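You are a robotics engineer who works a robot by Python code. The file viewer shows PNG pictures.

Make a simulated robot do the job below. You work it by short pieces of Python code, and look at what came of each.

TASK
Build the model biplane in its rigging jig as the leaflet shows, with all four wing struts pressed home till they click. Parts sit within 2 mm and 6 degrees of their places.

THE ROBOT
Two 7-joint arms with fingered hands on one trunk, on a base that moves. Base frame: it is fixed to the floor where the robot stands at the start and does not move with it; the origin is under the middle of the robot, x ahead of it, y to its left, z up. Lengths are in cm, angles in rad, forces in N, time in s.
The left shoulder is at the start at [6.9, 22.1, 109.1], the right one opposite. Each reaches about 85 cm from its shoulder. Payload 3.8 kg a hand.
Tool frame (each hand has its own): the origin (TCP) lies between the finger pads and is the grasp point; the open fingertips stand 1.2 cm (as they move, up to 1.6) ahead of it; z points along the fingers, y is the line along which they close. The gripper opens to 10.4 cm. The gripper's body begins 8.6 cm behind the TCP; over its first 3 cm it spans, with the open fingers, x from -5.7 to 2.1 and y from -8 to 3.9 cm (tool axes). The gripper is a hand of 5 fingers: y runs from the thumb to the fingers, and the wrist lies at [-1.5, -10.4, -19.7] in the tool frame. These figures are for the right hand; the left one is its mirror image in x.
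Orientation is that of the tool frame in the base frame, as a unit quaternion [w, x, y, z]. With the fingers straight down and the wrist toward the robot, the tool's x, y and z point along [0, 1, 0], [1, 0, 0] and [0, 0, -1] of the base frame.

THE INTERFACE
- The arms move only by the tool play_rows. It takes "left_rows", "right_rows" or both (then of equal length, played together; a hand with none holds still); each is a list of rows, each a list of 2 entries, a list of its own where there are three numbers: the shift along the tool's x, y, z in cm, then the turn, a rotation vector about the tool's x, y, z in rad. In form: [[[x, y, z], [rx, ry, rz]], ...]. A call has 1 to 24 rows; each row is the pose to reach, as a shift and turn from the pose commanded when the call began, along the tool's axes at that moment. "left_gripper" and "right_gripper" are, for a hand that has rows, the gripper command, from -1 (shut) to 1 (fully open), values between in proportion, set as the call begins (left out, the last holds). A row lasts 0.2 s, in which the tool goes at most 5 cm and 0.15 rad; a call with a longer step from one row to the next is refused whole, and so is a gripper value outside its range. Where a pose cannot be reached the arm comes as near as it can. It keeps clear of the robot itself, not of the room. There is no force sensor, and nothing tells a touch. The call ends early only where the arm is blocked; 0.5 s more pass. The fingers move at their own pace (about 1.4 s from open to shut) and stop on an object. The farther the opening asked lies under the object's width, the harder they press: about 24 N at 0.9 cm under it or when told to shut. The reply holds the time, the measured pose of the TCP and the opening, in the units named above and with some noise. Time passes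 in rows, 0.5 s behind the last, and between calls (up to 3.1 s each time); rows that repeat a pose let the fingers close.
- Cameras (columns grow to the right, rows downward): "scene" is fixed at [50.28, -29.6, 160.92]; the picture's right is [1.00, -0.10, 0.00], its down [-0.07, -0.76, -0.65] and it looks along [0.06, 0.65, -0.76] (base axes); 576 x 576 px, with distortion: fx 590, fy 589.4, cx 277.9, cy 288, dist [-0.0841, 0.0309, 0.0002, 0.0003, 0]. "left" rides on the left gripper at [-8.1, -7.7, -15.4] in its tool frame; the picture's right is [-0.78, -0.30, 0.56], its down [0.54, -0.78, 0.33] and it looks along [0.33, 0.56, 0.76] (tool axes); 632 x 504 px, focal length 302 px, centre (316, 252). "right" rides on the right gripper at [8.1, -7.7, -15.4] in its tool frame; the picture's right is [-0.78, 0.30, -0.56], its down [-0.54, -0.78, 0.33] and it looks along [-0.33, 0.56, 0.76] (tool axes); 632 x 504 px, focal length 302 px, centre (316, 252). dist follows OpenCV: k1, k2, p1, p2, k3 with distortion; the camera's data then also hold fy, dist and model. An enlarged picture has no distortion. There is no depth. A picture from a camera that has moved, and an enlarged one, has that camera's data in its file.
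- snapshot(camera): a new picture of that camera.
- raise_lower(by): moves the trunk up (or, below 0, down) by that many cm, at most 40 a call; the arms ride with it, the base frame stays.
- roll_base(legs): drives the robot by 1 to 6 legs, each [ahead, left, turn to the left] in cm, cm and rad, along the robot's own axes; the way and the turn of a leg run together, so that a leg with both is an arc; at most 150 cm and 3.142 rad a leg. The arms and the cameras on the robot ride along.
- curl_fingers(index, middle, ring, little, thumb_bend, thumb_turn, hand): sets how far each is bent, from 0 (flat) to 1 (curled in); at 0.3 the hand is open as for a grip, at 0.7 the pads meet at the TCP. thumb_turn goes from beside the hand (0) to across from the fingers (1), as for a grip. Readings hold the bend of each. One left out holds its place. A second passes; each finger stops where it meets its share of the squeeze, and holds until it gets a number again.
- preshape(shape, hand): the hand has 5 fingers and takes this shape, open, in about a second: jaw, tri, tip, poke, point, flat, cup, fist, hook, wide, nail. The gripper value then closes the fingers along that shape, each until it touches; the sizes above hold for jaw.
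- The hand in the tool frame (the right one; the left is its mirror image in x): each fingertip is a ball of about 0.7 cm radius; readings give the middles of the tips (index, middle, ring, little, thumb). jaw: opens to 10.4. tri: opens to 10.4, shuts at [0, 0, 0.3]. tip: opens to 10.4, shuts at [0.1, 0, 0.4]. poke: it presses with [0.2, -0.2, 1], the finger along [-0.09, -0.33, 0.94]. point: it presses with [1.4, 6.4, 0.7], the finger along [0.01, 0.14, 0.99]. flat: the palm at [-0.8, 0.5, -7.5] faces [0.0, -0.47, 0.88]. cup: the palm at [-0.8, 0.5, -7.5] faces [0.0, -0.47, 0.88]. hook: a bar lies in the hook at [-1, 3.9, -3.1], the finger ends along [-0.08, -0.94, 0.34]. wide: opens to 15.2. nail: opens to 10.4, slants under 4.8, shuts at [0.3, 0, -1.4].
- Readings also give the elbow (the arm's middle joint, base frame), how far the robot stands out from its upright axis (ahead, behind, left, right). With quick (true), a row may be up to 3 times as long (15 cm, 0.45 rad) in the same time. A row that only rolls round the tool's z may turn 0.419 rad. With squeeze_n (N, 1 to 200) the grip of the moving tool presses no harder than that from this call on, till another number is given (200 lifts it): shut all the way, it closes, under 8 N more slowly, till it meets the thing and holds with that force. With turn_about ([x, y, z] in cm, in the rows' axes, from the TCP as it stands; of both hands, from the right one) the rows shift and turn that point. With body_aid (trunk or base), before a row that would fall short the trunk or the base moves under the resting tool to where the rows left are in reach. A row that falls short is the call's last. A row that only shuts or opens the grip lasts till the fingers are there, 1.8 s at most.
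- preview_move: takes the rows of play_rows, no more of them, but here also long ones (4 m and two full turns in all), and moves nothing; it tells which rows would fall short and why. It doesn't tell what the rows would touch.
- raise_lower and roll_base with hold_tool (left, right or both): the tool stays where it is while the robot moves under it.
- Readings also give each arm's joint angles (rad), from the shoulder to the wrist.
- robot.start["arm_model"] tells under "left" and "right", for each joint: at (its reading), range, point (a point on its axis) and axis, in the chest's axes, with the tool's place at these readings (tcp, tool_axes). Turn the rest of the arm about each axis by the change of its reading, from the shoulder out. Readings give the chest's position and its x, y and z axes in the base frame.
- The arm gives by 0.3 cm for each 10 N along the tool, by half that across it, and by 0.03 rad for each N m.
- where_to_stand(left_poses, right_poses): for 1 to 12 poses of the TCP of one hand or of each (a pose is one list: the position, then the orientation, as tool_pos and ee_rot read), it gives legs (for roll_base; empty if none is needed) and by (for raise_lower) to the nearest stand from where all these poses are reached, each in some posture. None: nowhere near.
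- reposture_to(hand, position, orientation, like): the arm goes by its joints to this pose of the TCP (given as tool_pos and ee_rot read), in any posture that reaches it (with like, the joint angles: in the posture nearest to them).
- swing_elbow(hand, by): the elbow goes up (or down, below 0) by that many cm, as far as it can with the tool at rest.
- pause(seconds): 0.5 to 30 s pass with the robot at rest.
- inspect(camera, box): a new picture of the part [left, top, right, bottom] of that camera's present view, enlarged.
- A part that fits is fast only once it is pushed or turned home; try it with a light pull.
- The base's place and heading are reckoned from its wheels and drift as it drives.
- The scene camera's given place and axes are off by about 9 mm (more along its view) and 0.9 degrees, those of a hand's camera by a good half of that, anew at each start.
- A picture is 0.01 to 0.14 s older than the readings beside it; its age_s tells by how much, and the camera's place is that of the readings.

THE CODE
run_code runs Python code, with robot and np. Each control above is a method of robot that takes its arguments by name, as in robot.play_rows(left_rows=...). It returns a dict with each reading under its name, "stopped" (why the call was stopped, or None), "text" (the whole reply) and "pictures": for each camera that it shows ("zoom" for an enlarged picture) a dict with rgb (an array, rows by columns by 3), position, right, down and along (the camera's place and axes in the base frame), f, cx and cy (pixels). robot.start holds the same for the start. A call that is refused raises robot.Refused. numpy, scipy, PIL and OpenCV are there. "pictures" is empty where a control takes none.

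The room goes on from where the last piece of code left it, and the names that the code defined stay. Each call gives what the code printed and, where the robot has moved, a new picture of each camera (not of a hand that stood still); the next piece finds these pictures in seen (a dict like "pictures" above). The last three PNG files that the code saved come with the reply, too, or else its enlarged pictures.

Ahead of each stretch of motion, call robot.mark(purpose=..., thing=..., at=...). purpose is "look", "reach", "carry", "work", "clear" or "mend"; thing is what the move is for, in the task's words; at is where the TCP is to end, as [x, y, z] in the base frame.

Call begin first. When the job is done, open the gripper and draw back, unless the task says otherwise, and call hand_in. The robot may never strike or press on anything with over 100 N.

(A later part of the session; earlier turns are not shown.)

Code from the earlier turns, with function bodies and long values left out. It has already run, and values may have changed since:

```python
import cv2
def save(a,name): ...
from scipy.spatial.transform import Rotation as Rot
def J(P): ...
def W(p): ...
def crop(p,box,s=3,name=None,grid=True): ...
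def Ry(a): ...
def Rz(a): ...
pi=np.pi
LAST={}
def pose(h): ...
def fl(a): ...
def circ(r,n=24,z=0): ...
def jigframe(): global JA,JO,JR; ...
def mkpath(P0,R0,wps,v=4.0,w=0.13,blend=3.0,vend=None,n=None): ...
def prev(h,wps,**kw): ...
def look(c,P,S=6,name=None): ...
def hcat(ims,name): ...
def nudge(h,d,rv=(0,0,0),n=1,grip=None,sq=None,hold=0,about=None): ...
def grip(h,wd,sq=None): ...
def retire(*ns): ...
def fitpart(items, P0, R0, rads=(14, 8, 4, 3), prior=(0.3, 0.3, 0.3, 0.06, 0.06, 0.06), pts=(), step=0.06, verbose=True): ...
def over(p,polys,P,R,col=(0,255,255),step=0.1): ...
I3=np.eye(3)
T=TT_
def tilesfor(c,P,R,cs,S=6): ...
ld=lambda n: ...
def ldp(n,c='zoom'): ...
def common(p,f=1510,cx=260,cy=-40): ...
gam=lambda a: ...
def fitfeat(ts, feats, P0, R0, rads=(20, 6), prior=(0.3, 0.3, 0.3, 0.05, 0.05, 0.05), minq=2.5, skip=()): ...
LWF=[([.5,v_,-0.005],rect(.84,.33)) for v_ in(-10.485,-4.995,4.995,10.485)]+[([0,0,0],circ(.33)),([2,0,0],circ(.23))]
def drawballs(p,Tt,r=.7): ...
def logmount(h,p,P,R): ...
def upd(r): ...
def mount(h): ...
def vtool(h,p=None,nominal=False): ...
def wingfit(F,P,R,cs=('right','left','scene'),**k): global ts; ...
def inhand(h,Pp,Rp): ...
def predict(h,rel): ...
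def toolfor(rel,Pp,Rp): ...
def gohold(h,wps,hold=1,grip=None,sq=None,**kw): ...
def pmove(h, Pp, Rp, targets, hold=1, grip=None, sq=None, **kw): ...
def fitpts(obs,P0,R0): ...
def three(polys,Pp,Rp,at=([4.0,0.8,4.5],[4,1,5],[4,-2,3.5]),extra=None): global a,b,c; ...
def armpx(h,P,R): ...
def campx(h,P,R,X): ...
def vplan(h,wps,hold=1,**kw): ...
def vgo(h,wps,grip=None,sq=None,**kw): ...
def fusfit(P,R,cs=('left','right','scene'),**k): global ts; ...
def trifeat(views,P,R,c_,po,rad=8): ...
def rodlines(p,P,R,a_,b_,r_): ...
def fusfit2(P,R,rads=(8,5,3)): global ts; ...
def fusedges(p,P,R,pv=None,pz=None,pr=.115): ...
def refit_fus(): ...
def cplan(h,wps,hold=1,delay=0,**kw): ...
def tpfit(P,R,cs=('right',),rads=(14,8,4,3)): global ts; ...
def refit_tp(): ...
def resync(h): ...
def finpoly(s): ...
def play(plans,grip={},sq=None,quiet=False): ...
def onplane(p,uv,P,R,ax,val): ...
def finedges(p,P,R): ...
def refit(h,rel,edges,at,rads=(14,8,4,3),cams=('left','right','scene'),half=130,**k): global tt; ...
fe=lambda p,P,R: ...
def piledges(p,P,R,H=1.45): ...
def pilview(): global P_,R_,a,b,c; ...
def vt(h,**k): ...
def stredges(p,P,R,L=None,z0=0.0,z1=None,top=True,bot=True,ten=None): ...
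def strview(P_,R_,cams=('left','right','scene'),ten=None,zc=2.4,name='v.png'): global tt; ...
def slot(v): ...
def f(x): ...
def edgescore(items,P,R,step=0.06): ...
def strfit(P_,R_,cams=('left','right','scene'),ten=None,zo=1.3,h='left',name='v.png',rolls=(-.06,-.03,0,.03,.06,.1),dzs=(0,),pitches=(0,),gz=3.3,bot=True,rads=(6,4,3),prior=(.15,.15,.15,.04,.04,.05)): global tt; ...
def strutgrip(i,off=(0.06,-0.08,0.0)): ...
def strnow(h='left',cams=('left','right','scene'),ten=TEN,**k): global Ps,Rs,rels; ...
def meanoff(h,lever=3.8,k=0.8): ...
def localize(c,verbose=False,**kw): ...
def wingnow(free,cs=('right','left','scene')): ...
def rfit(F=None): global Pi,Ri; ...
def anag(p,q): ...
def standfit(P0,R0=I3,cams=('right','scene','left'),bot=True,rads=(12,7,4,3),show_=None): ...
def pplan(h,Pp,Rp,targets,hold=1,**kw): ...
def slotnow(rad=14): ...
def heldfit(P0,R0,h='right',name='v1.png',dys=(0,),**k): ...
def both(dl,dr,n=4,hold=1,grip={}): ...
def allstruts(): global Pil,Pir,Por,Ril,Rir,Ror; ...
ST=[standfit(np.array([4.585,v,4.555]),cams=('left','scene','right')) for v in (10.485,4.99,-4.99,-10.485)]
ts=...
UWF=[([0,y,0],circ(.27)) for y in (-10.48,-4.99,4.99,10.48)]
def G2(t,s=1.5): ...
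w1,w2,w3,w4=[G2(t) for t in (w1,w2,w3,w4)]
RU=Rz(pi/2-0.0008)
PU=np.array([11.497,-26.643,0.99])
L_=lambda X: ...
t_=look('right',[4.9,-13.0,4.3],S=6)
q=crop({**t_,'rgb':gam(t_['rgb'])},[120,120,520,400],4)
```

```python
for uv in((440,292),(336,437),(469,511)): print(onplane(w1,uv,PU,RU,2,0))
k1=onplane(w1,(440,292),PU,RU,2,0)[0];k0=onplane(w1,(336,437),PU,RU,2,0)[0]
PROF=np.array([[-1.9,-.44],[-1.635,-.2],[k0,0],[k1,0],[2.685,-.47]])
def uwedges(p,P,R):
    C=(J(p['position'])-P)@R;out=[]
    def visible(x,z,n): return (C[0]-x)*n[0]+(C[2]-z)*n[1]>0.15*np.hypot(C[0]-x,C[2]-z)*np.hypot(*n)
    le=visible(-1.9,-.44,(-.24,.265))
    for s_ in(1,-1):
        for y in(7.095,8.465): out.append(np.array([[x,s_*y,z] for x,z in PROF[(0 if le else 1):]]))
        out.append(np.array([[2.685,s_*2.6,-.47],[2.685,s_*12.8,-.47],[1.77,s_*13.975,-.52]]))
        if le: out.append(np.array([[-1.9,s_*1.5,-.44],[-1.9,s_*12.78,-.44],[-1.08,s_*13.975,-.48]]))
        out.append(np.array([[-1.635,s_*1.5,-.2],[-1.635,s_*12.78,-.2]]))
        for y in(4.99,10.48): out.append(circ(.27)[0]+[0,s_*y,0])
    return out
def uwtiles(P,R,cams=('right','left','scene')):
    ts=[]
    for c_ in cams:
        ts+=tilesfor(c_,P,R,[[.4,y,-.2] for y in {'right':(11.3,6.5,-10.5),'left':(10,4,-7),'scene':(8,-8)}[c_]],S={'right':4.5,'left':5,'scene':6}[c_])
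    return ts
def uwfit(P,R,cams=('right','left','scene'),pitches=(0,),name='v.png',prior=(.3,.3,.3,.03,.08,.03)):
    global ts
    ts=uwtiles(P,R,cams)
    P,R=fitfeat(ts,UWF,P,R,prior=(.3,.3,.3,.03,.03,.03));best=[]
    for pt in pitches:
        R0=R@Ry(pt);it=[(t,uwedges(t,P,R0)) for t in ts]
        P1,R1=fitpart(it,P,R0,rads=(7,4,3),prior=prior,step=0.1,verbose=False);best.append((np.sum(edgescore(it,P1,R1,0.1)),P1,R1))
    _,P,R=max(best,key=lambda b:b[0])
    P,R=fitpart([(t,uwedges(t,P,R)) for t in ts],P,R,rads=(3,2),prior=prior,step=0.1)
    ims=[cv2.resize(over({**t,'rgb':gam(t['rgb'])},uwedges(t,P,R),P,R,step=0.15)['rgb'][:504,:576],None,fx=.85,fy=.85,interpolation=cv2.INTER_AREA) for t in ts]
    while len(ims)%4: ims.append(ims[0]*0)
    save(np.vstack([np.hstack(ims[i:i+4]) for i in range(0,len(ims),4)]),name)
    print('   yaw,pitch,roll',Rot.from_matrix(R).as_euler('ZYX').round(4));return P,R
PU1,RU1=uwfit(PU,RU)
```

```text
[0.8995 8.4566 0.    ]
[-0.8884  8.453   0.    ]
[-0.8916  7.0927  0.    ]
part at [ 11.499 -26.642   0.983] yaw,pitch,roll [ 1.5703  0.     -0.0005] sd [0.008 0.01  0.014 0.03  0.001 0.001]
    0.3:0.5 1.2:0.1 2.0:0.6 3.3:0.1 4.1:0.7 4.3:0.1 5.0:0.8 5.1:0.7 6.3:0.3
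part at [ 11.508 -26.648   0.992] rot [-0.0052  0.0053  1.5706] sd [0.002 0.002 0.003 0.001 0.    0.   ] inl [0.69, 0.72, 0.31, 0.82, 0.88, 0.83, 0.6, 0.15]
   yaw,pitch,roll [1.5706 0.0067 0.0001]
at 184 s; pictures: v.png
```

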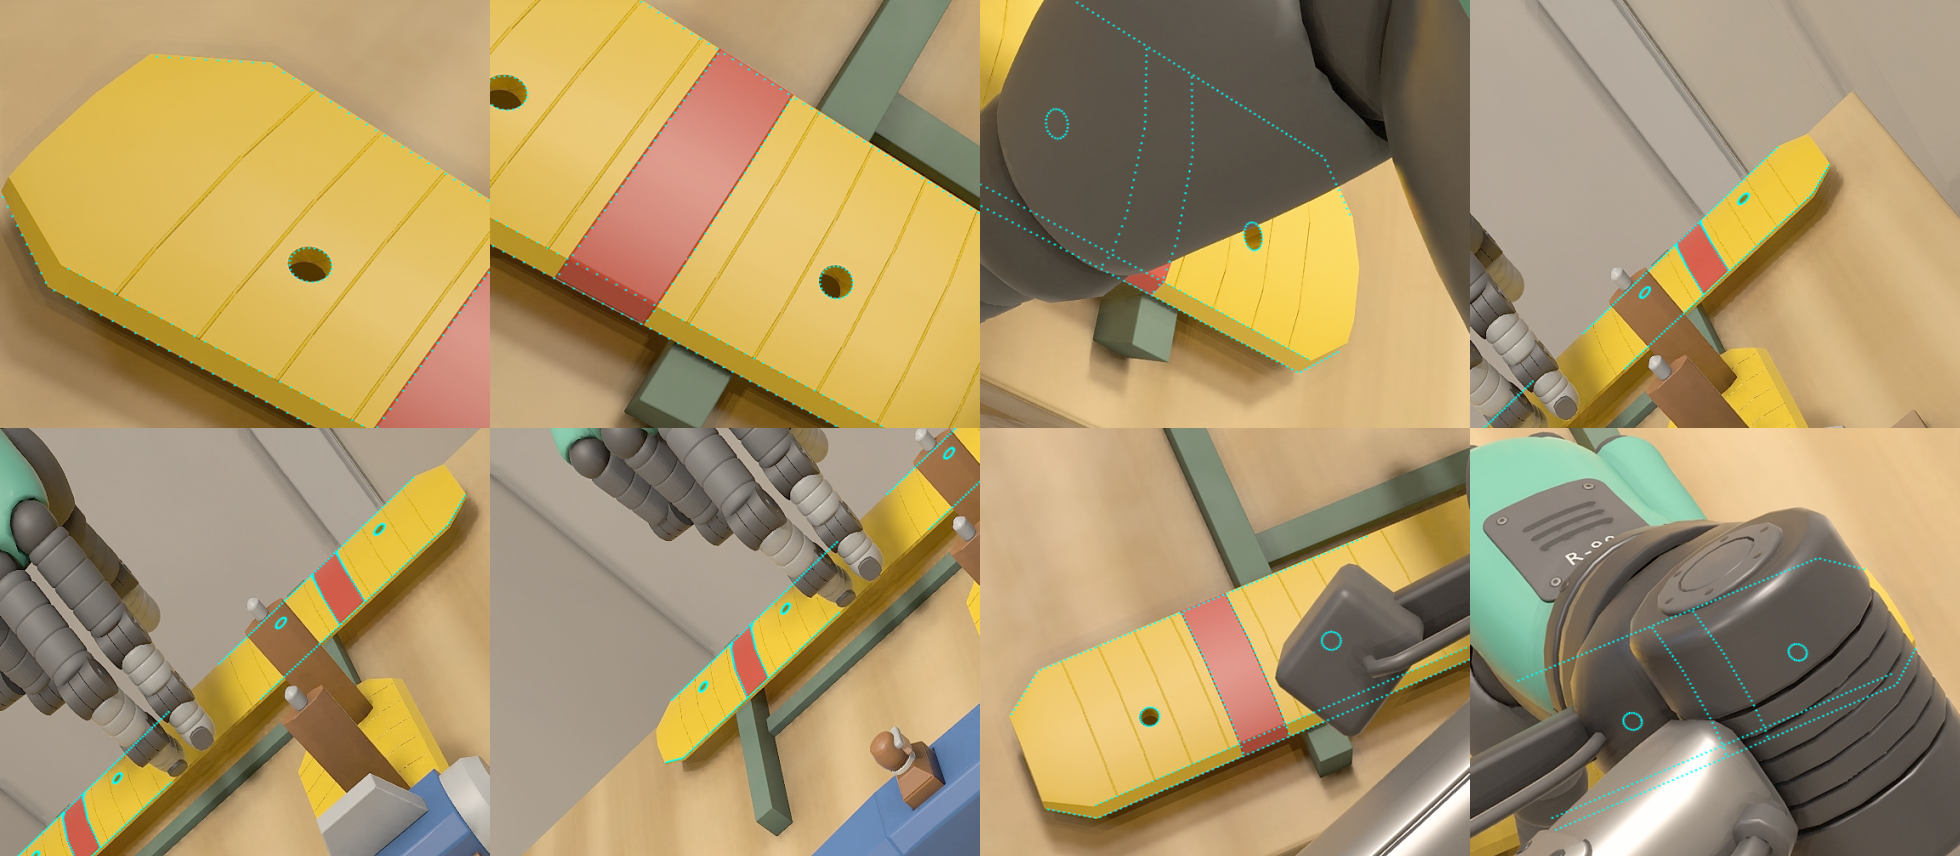

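```python
PIN=[]
for P0,R0 in ST:
    X=P0+R0@[0,0,4.6];vs=[]
    for c_ in ('left','right','scene'): vs+=tilesfor(c_,X,I3,[[0,0,0]],S=6)
    def pined(p):
        C=J(p['position'])-X;d=C[:2]/np.linalg.norm(C[:2]);e=np.array([-d[1],d[0]]);o=[np.array([[*(s_*.21*e),0.03],[*(s_*.21*e),.45]]) for s_ in(1,-1)]
        t=np.linspace(-1.3,1.3,9)[:,None];o.append(np.hstack([.21*(np.cos(t)*d+np.sin(t)*e),np.zeros((9,1))]));return o+[s-[0,0,4.6] for s in stredges(p,P0,R0,z0=3.8,bot=False)]
    P1,R1=fitpart([(t,pined(t)) for t in vs],X,R0,rads=(5,3,2),prior=(.1,.1,.1,.004,.004,.01),step=0.03);PIN.append(P1)
PIN=np.array(PIN);print(PIN.round(3),PIN.mean(0))
retire('uw1','uw2','uw3','uw4')
P,R=vtool('right');d=np.array([11.49,-26.07,1.0])-P
Pr_,Rr_=pose('right');ps=[(Pr_+JR@(d*f),Rr_) for f in (.15,.45,.75,.93,1,1)]
play({'right':((Pr_,Rr_),ps)},{'right':5.9})
vt('right');print(LAST['right_fingertips'])
t_=look('right',[11.49,-26.2,0.5],S=3.2);t2_=look('left',[11.49,-24,0.5],S=6);hcat([G2(t_,1.5),G2(t2_,1.5)],'v.png')
```

```text
part at [ 4.621 10.487  9.164] rot [ 0.0055 -0.0014 -0.0109] sd [0.003 0.005 0.005 0.004 0.003 0.007] inl [0.91, 0.94]
part at [4.6   4.989 9.156] rot [ 0.0055 -0.0009  0.0078] sd [0.003 0.005 0.005 0.004 0.003 0.008] inl [0.95, 0.91]
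part at [ 4.559 -4.996  9.15 ] rot [ 0.005  -0.001   0.0104] sd [0.002 0.005 0.002 0.004 0.003 0.008] inl [0.97, 0.86, 0.98]
part at [  4.563 -10.474   9.135] rot [-0.0005 -0.0003 -0.0095] sd [0.003 0.005 0.003 0.004 0.003 0.008] inl [0.9, 0.66, 0.89]
[[  4.621  10.487   9.164]
 [  4.6     4.989   9.156]
 [  4.559  -4.996   9.15 ]
 [  4.563 -10.474   9.135]] [4.586  0.0013 9.1513]
right J [ 11.475 -26.171   0.843] yaw 1.5761 z [-0.0014  0.0043 -1.    ] w 5.81 q [1.377, 1.023, -1.161, 1.351, 1.986, -1.41, -1.33] t 185.8
   rows 6 meas-cmd [ 0.046 -0.039 -0.23 ] [0.0043 0.0013 0.0053]
right located on 11 of 42 rms 0.23;    vision TCP [ 11.446 -26.096   0.888] z [ 0.0001  0.0059 -1.    ] tips [[10.6, -22.48, 0.51], [12.38, -22.52, 0.54], [11.5, -29.75, 0.58]]
   vision-cmd [ 0.017  0.036 -0.185] [ 0.0059 -0.0001  0.0045]
[[0.83, 3.62, 0.4], [-0.95, 3.57, 0.37], [-2.52, -0.7, -5.49], [-3.55, -0.94, -6.2], [-0.04, -3.66, 0.29]]
at 186 s; pictures: scene, right, v.png
```

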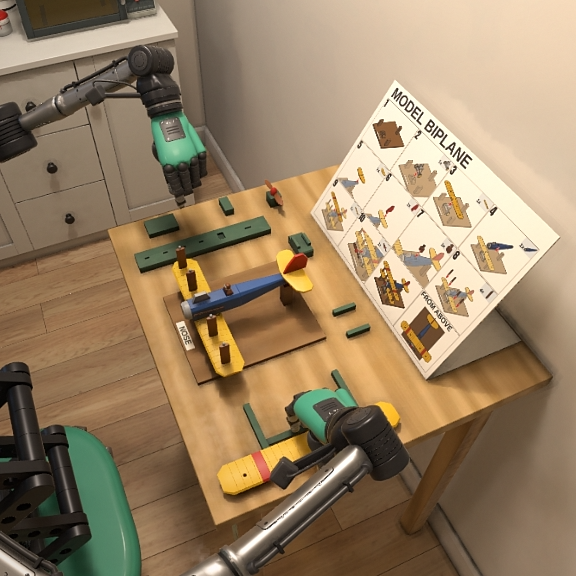

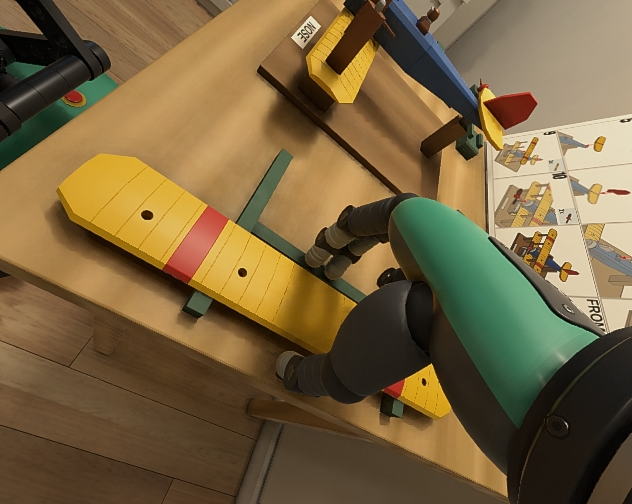

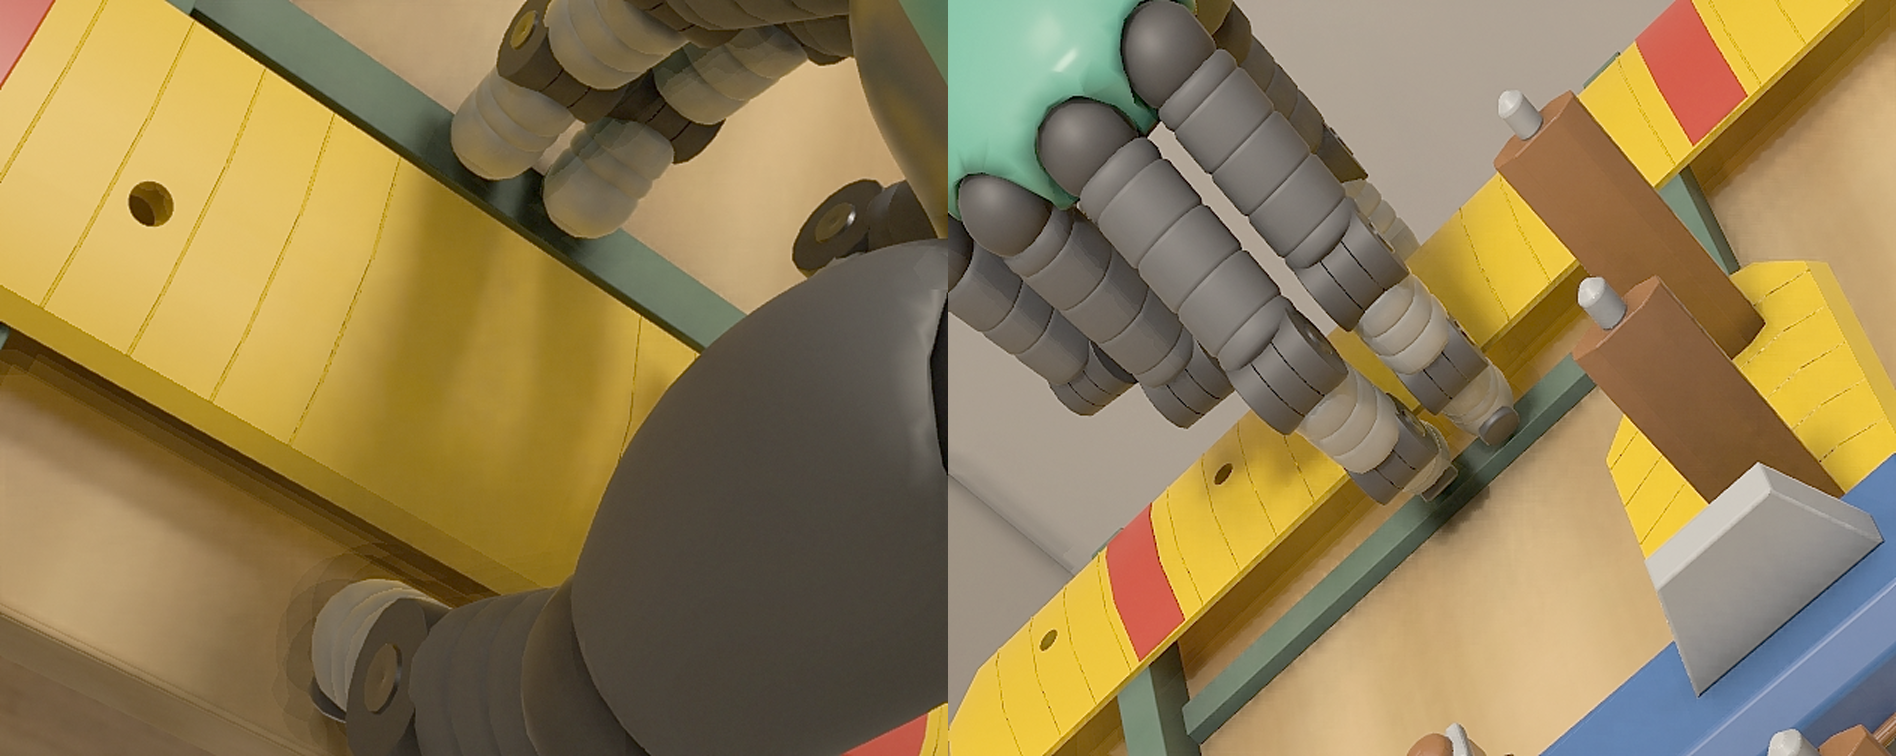

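```python
nudge('right',[.04,0,-.11],n=1,hold=0)
grip('right',3.9,4.5)
P,R=vt('right')
PU1,RU1=uwfit(PU,RU)
def balls():
    P,R=vtool('right');X=P+np.array(LAST['right_fingertips'])[[0,1,4]]@R.T;B=(X-PU1)@RU1;print('   balls in wing frame',B.round(2).tolist(),' over the edges (TE mid, TE mid, nose)',(B[:,2]-[-.555,-.555,-.44]).round(2))
balls()
```

```text
right J [ 11.497 -26.167   0.843] yaw 1.5761 z [-0.0014  0.0043 -1.    ] w 5.8 q [1.377, 1.023, -1.161, 1.349, 1.986, -1.41, -1.33] t 186.2
   rows 1 meas-cmd [ 0.028 -0.035 -0.12 ] [0.0043 0.0013 0.0053]
right J [ 11.649 -26.186   0.813] yaw 1.5761 z [-0.0014  0.0043 -1.    ] w 4.25 q [1.377, 1.021, -1.161, 1.346, 1.986, -1.41, -1.332] t 187.5
   tips [[0.97, 2.88, 0.5], [-0.88, 2.79, 0.3], [0.07, -2.89, 0.29]]
right located on 11 of 42 rms 0.24;    vision TCP [ 11.507 -26.088   0.865] z [ 0.0001  0.0066 -1.    ] tips [[10.52, -23.21, 0.38], [12.37, -23.29, 0.58], [11.45, -28.98, 0.56]]
   vision-cmd [ 0.037  0.044 -0.098] [ 0.0066 -0.0001  0.0043]
part at [ 11.526 -26.452   0.897] yaw,pitch,roll [ 1.5838  0.     -0.0038] sd [0.01  0.022 0.017 0.03  0.002 0.003]
    0.3:5.7 1.2:0.7 3.3:0.3 4.1:0.1 4.3:0.4 5.0:0.1 5.1:0.1 6.2:0.2 6.3:0.4
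part at [ 11.512 -26.489   0.901] rot [-0.0199  0.0154  1.5806] sd [0.002 0.002 0.003 0.001 0.    0.   ] inl [0.56, 0.66, 0.27, 0.8, 0.85, 0.78, 0.48, 0.13]
   yaw,pitch,roll [ 1.5807  0.0224 -0.0027]
   balls in wing frame [[3.3, 0.96, -0.44], [3.19, -0.89, -0.25], [-2.48, 0.09, -0.4]]  over the edges (TE mid, TE mid, nose) [0.11 0.31 0.04]
at 188 s; pictures: scene, right, v.png
```

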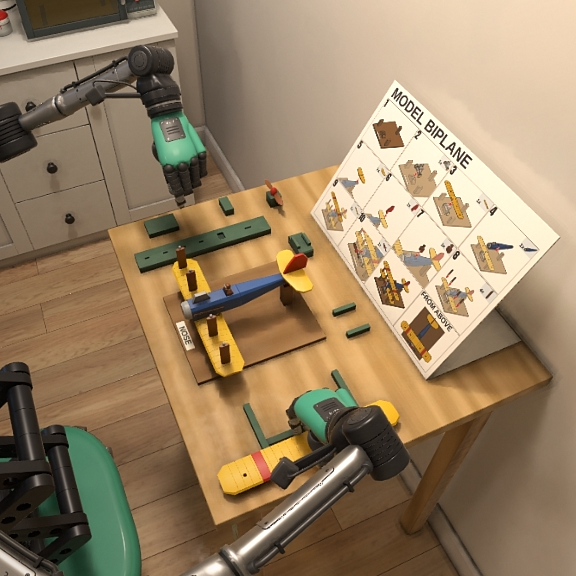

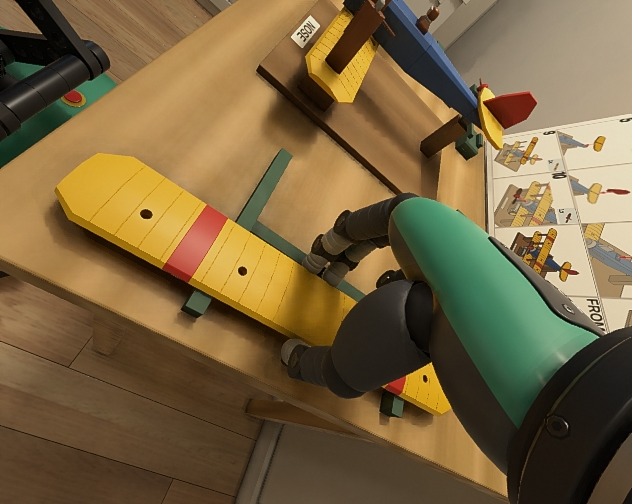

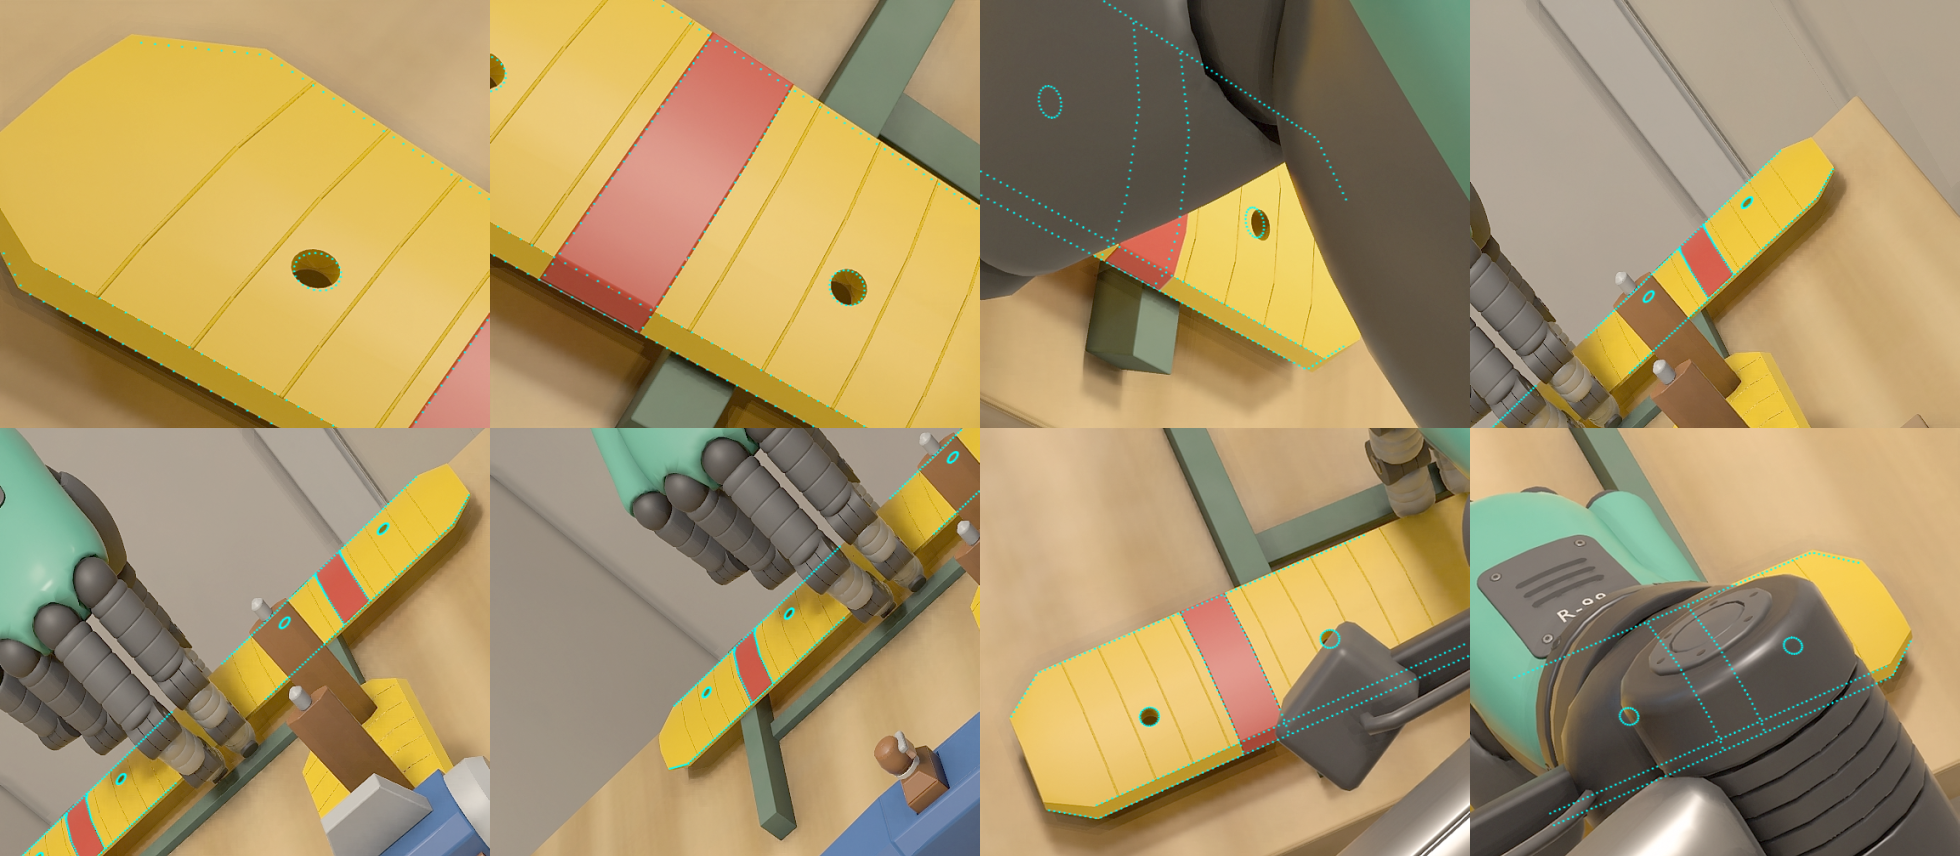

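```python
localize('left');vt('right')
PU1,RU1=uwfit(PU,RU);balls()
```

```text
left located on 14 of 51 rms 0.63; right located on 15 of 42 rms 0.65;    vision TCP [ 11.509 -26.084   0.845] z [-0.0003  0.0074 -1.    ] tips [[10.53, -23.2, 0.37], [12.38, -23.29, 0.57], [11.45, -28.97, 0.53]]
   vision-cmd [ 0.039  0.049 -0.118] [0.0074 0.0003 0.0043]
part at [ 11.503 -26.535   1.03 ] yaw,pitch,roll [ 1.5807  0.     -0.0022] sd [0.007 0.009 0.012 0.03  0.001 0.001]
    0.3:0.4 1.2:0.1 2.0:0.2 3.3:0.1 4.1:0.3 4.3:0.2 5.0:1.2 5.1:0.4 6.2:0.2 6.3:0.6
part at [ 11.513 -26.542   1.046] rot [-0.0196  0.0158  1.5806] sd [0.002 0.002 0.003 0.001 0.    0.   ] inl [0.65, 0.7, 0.35, 0.82, 0.86, 0.79, 0.54, 0.12]
   yaw,pitch,roll [ 1.5807  0.0225 -0.0023]
   balls in wing frame [[3.36, 0.96, -0.6], [3.26, -0.89, -0.41], [-2.42, 0.09, -0.57]]  over the edges (TE mid, TE mid, nose) [-0.05  0.15 -0.13]
at 188 s; pictures: v.png
```

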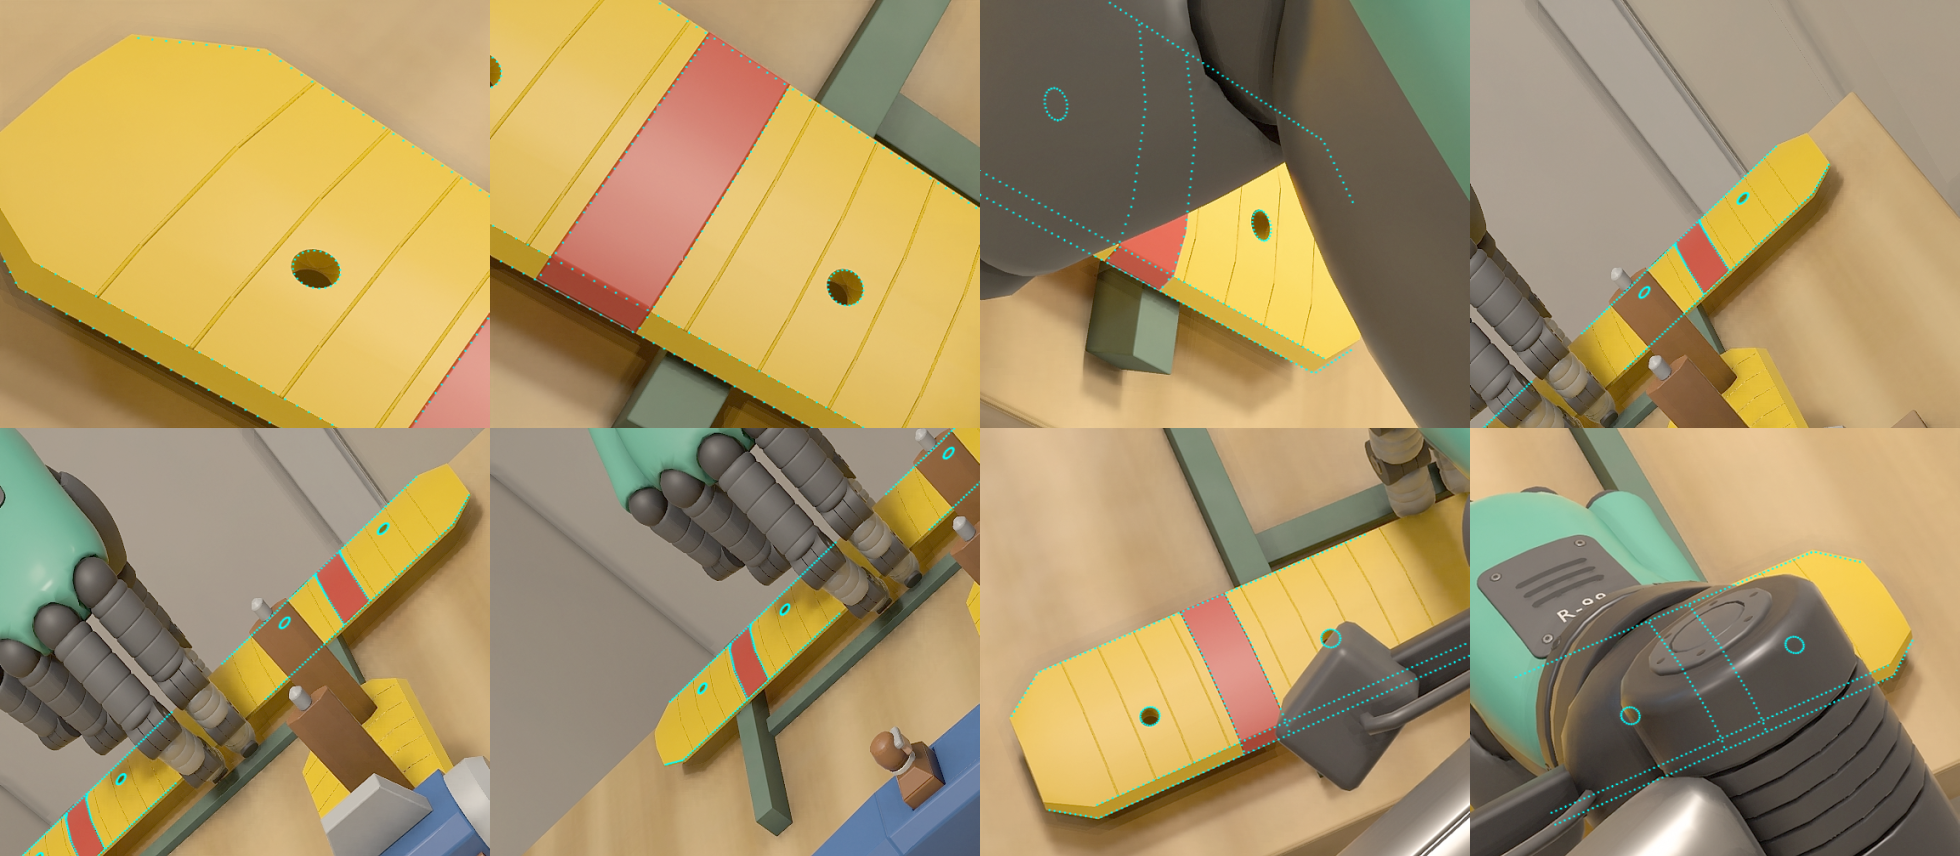

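```python
relu=inhand('right',PU1,RU1)
PT_UW=np.array([4.586,0.001,9.151+0.62]);RT_UW=Rz(-0.003)
robot.mark(purpose='carry',thing='upper wing',at=fl(W(toolfor(relu,PT_UW,RT_UW)[0])))
Pr_,Rr_=pose('right');play({'right':((Pr_,Rr_),[(Pr_+np.array([0,0,z]),Rr_) for z in (.25,.65,1.0)])})
def uwnow(**k):
    global PU1,RU1,relu
    localize('left');vt('right');P_,R_=predict('right',relu);PU1,RU1=uwfit(P_,R_,**k);relu=inhand('right',PU1,RU1)
    print('   in-hand shift (wing axes)',((PU1-P_)@RU1).round(3),Rot.from_matrix(R_.T@RU1).as_rotvec().round(4),'t',LAST['clock']);balls()
uwnow(pitches=(0,.02))
```

```text
right J [ 11.566 -26.053   1.863] yaw 1.5761 z [-0.0014  0.0043 -1.    ] w 4.3 q [1.389, 1.025, -1.152, 1.354, 1.986, -1.426, -1.316] t 188.5
   rows 3 meas-cmd [ 0.098  0.075 -0.1  ] [0.0043 0.0013 0.0053]
left located on 16 of 51 rms 0.6; right located on 8 of 43 rms 0.39;    vision TCP [ 11.529 -26.093   1.828] z [ 0.0008  0.0036 -1.    ] tips [[10.67, -23.43, 1.44], [12.4, -23.3, 1.54], [11.58, -29.08, 1.55]]
   vision-cmd [ 0.06   0.035 -0.134] [ 0.0036 -0.0008  0.0039]
part at [ 11.513 -26.554   1.977] yaw,pitch,roll [1.5778 0.0263 0.0073] sd [0.008 0.023 0.016 0.03  0.002 0.003]
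    0.3:4.5 1.2:0.6 3.2:0.1 3.3:0.2 4.1:0.1 4.2:0.2 4.3:0.1 5.0:0.3 5.1:0.1 6.2:0.9 6.3:0.2
part at [ 11.512 -26.592   1.986] rot [-0.0129  0.0275  1.5722] sd [0.002 0.002 0.002 0.001 0.    0.   ] inl [0.59, 0.7, 0.27, 0.85, 0.89, 0.85, 0.5, 0.21]
   yaw,pitch,roll [1.5724 0.0258 0.0093]
   in-hand shift (wing axes) [-0.04   0.021 -0.047] [ 0.0129 -0.0005 -0.0078] t 188.5
   balls in wing frame [[3.18, 0.83, -0.47], [3.3, -0.89, -0.35], [-2.48, -0.07, -0.5]]  over the edges (TE mid, TE mid, nose) [ 0.08  0.2  -0.06]
at 189 s; pictures: scene, right, v.png
```

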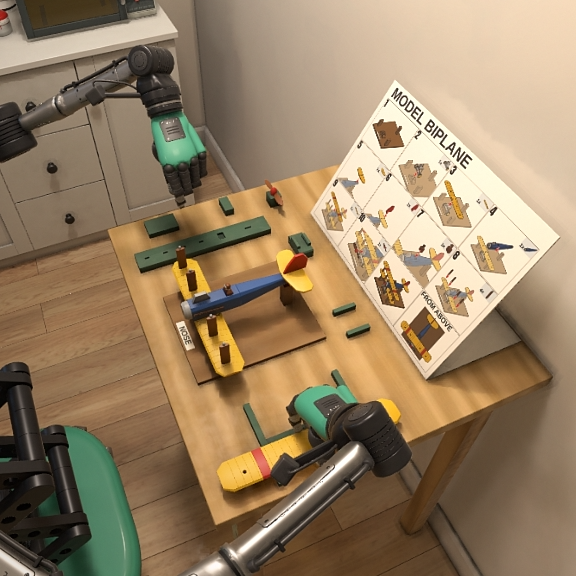

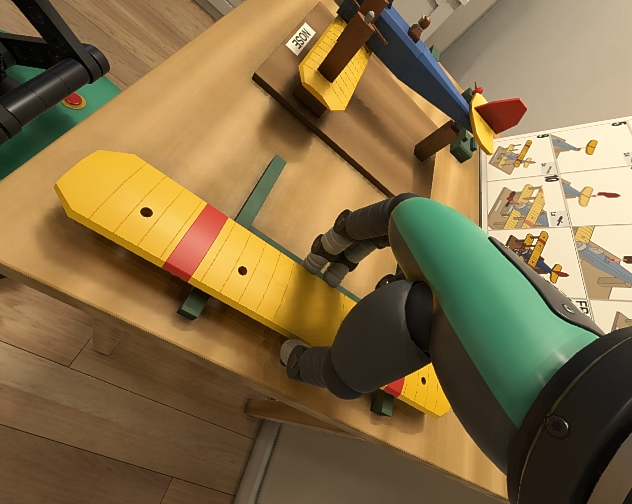

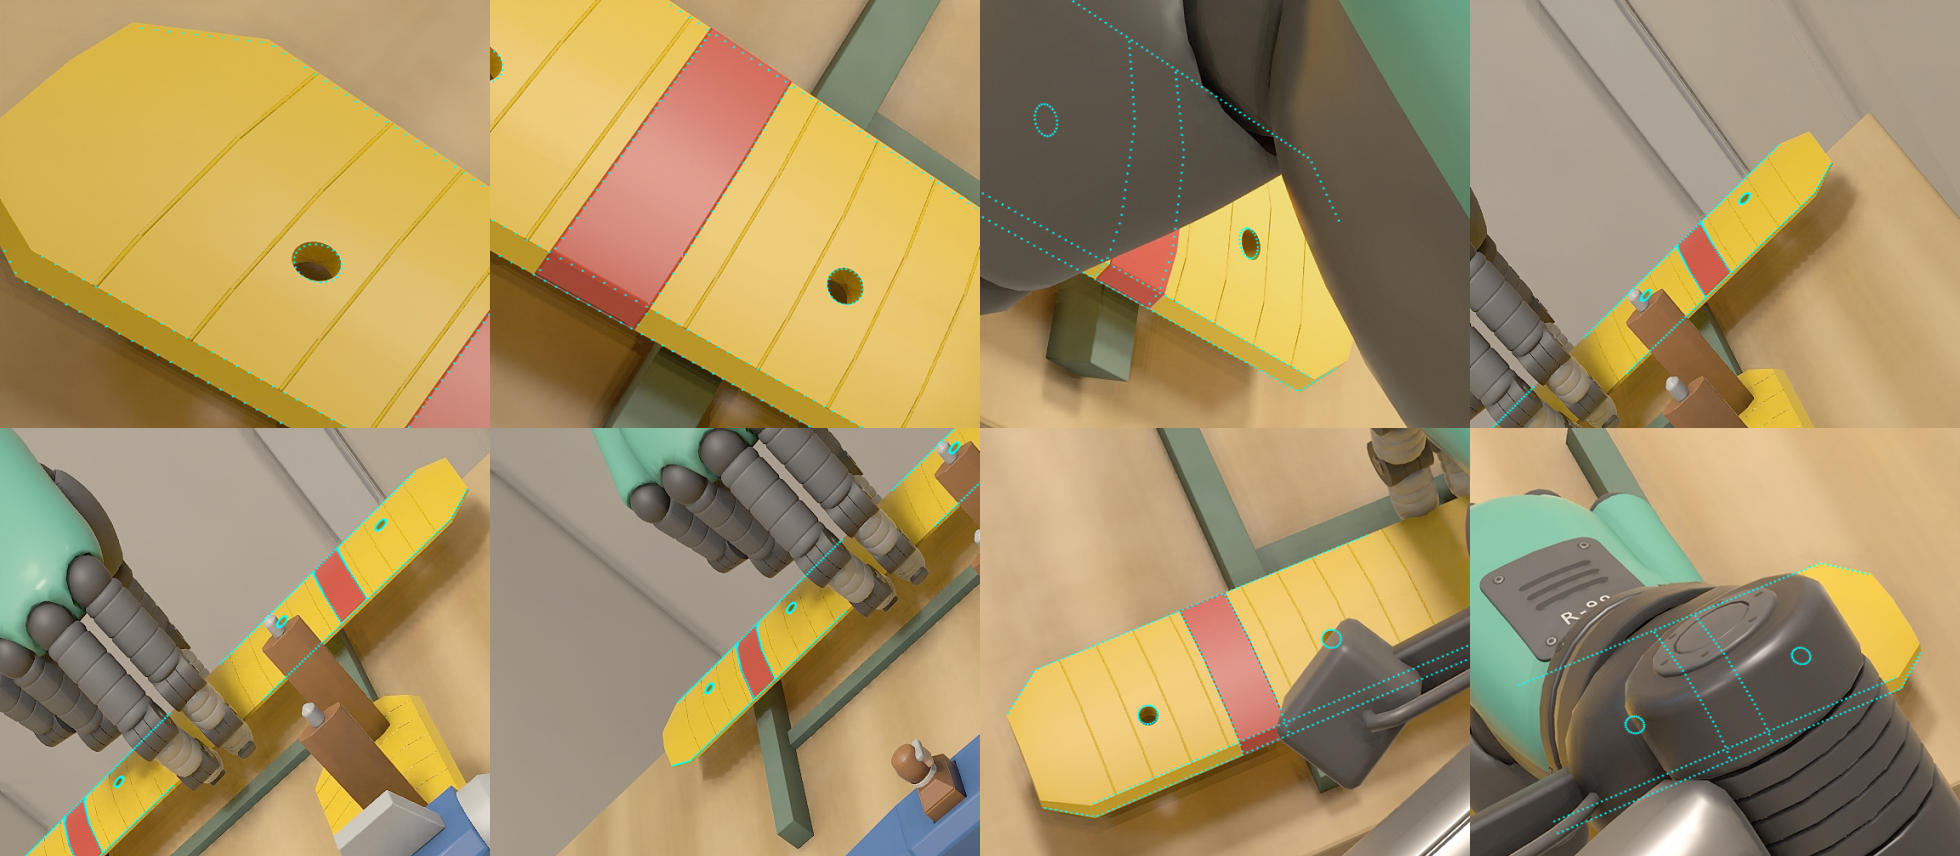

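```python
def inhandfit(rel):
    P,R=predict('right',rel);tl_=tilesfor('right',P,R,[[.4,y,-.2] for y in (11.3,6.5,-11.5)],S=4.5)
    def ed(t,i):
        E=uwedges(t,P,R)
        return E if i<2 else [circ(.27)[0]+[0,-10.48,0],np.array([[-1.9,-8,-.44],[-1.9,-12.78,-.44]]),np.array([[-1.635,-8,-.2],[-1.635,-12.78,-.2]])]
    P,R=fitpart([(t,ed(t,i)) for i,t in enumerate(tl_)],P,R,rads=(10,6,4,3,2),prior=(.3,.3,.3,.05,.08,.05),step=0.1,verbose=False)
    r=inhand('right',P,R);return r,tl_
def relprint(r0,r1):
    d=r0[1].T@(r1[0]-r0[0]);rv=Rot.from_matrix(r0[1].T@r1[1]).as_rotvec()
    print('in-hand change',d.round(3),rv.round(4),' z at LE, TE index, TE middle',[round(float(d[2]+np.cross(rv,x)[2]),3) for x in ([-1.9,0,0],[2.7,.9,0],[2.7,-.9,0])])
ih0,tl0=inhandfit(relu)
upd(robot.pause(seconds=0.8))
ih1,tl1=inhandfit(relu);relprint(ih0,ih1);print(LAST['right_fingertips'],LAST['right_grip_width'])
hcat([anag(p,q) for p,q in zip(tl0,tl1)],'v.png');print([(p['cx'],q['cx'],p['cy'],q['cy']) for p,q in zip(tl0,tl1)])
```

```text
in-hand change [ 0.001  0.001 -0.001] [-0.0005 -0.      0.    ]  z at LE, TE index, TE middle [-0.001, -0.002, -0.001]
[[0.85, 2.67, 0.4], [-0.88, 2.79, 0.3], [-2.51, -0.57, -6.28], [-3.61, -0.6, -6.72], [-0.04, -2.99, 0.27]] 4.3
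[(1130.5, 1130.5, 490.5, 490.5), (748.0, 748.0, 256.5, 256.5), (-192.5, -192.5, -324.0, -324.0)]
at 189 s; pictures: scene, v.png
```

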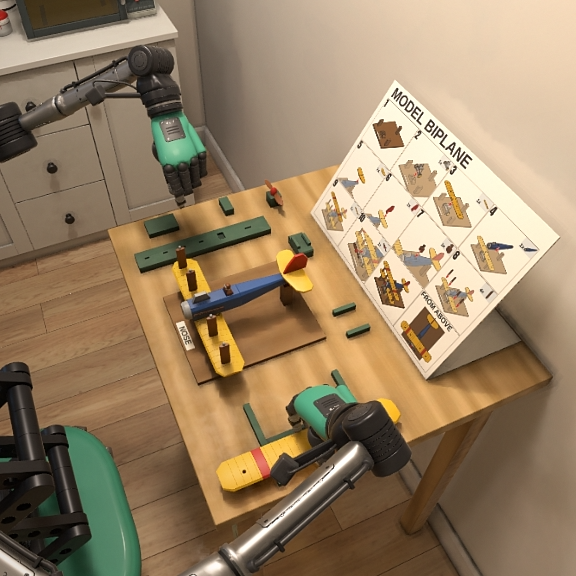

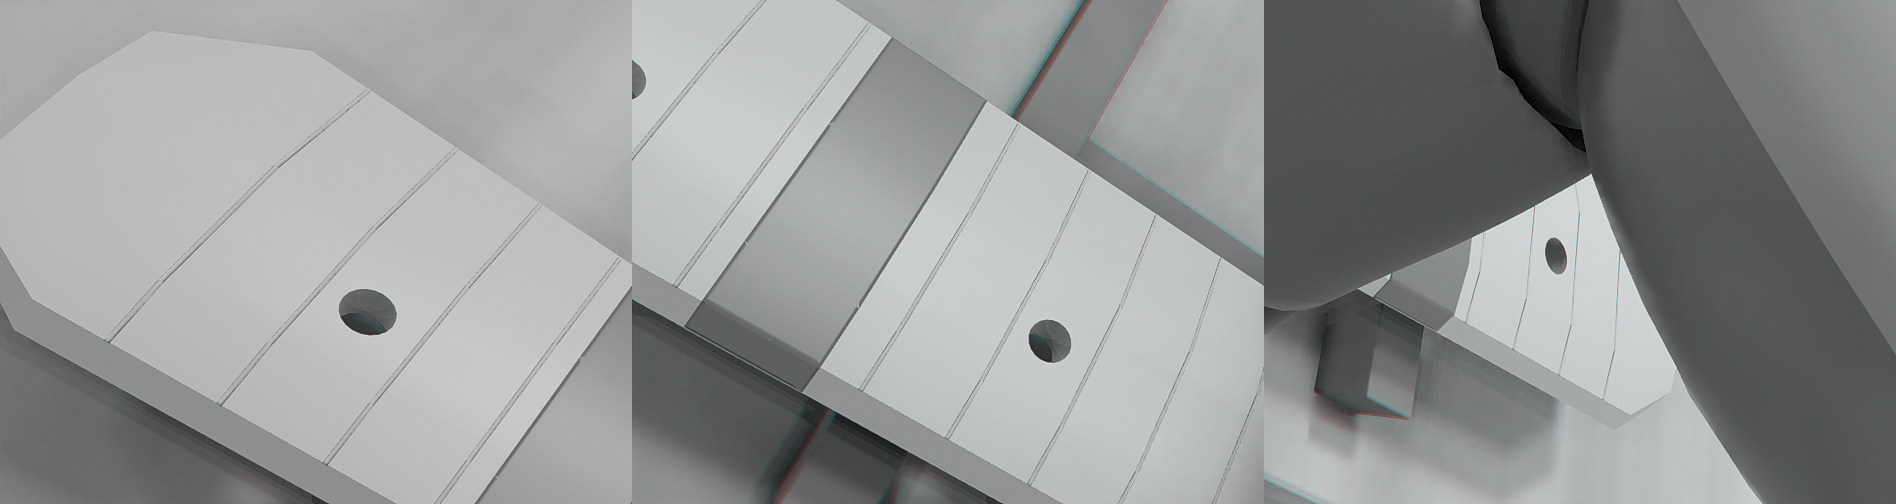

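```python
localize('right');localize('left');PU1,RU1=uwfit(*predict('right',relu));relu=inhand('right',PU1,RU1);ih1,_=inhandfit(relu)
RT_UW=Rz(-0.003);PT_UW=np.array([4.586,0.001,9.151+0.62])
tg=[(np.array([11.2,-26.0,7.0]),Rz(1.42)@Ry(.02)),(np.array([9.3,-19.5,12.2]),Rz(1.02)@Ry(.01)),(np.array([5.4,-5,12.6]),Rz(.25)),(PT_UW+[0,0,2.7],RT_UW),(PT_UW+[0,0,1.35],RT_UW)]
prev('right',[toolfor(relu,*t) for t in tg],blend=2.0)
pp=mkpath(PU1,RU1,tg,v=2.4,w=.11,blend=2.0);print(len(pp),[(p[0].round(1).tolist(),round(float(np.arctan2(p[1][1,0],p[1][0,0])),2)) for p in pp])
```

```text
right located on 10 of 43 rms 0.52; left located on 15 of 51 rms 0.61; part at [ 11.462 -26.548   2.018] yaw,pitch,roll [1.5752 0.0261 0.0082] sd [0.009 0.022 0.015 0.03  0.002 0.002]
    0.3:0.8 1.2:3.1 2.0:7.4 3.2:0.1 3.3:0.2 4.1:0.2 4.2:0.1 4.3:0.2 5.0:0.2 5.1:0.2 6.2:0.4 6.3:0.5
part at [ 11.457 -26.581   2.028] rot [-0.013   0.0266  1.5732] sd [0.002 0.002 0.002 0.001 0.    0.   ] inl [0.63, 0.62, 0.29, 0.88, 0.87, 0.81, 0.48, 0.16]
   yaw,pitch,roll [1.5734 0.0251 0.0087]
14 every row is in reach
right fingertips at the last pose, as now bent (base frame): [[48.0, 30.2, 93.3], [48.7, 28.5, 93.4], [45.7, 26.0, 99.9], [45.9, 24.9, 100.4], [42.9, 27.6, 93.2]]
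17 [([11.4, -26.4, 3.2], 1.54), ([11.3, -26.1, 5.5], 1.46), ([10.9, -25.1, 7.6], 1.37), ([10.4, -23.4, 9.1], 1.26), ([9.9, -21.6, 10.5], 1.15), ([9.4, -19.8, 11.7], 1.04), ([8.9, -17.9, 12.2], 0.93), ([8.3, -15.8, 12.3], 0.83), ([7.8, -13.8, 12.4], 0.72), ([7.2, -11.8, 12.4], 0.61), ([6.7, -9.7, 12.5], 0.5), ([6.1, -7.7, 12.5], 0.39), ([5.6, -5.6, 12.6], 0.28), ([5.2, -3.5, 12.6], 0.18), ([4.8, -1.4, 12.5], 0.07), ([4.6, -0.0, 11.9], -0.0), ([4.6, 0.0, 11.1], -0.0)]
at 189 s; pictures: scene, v.png
```

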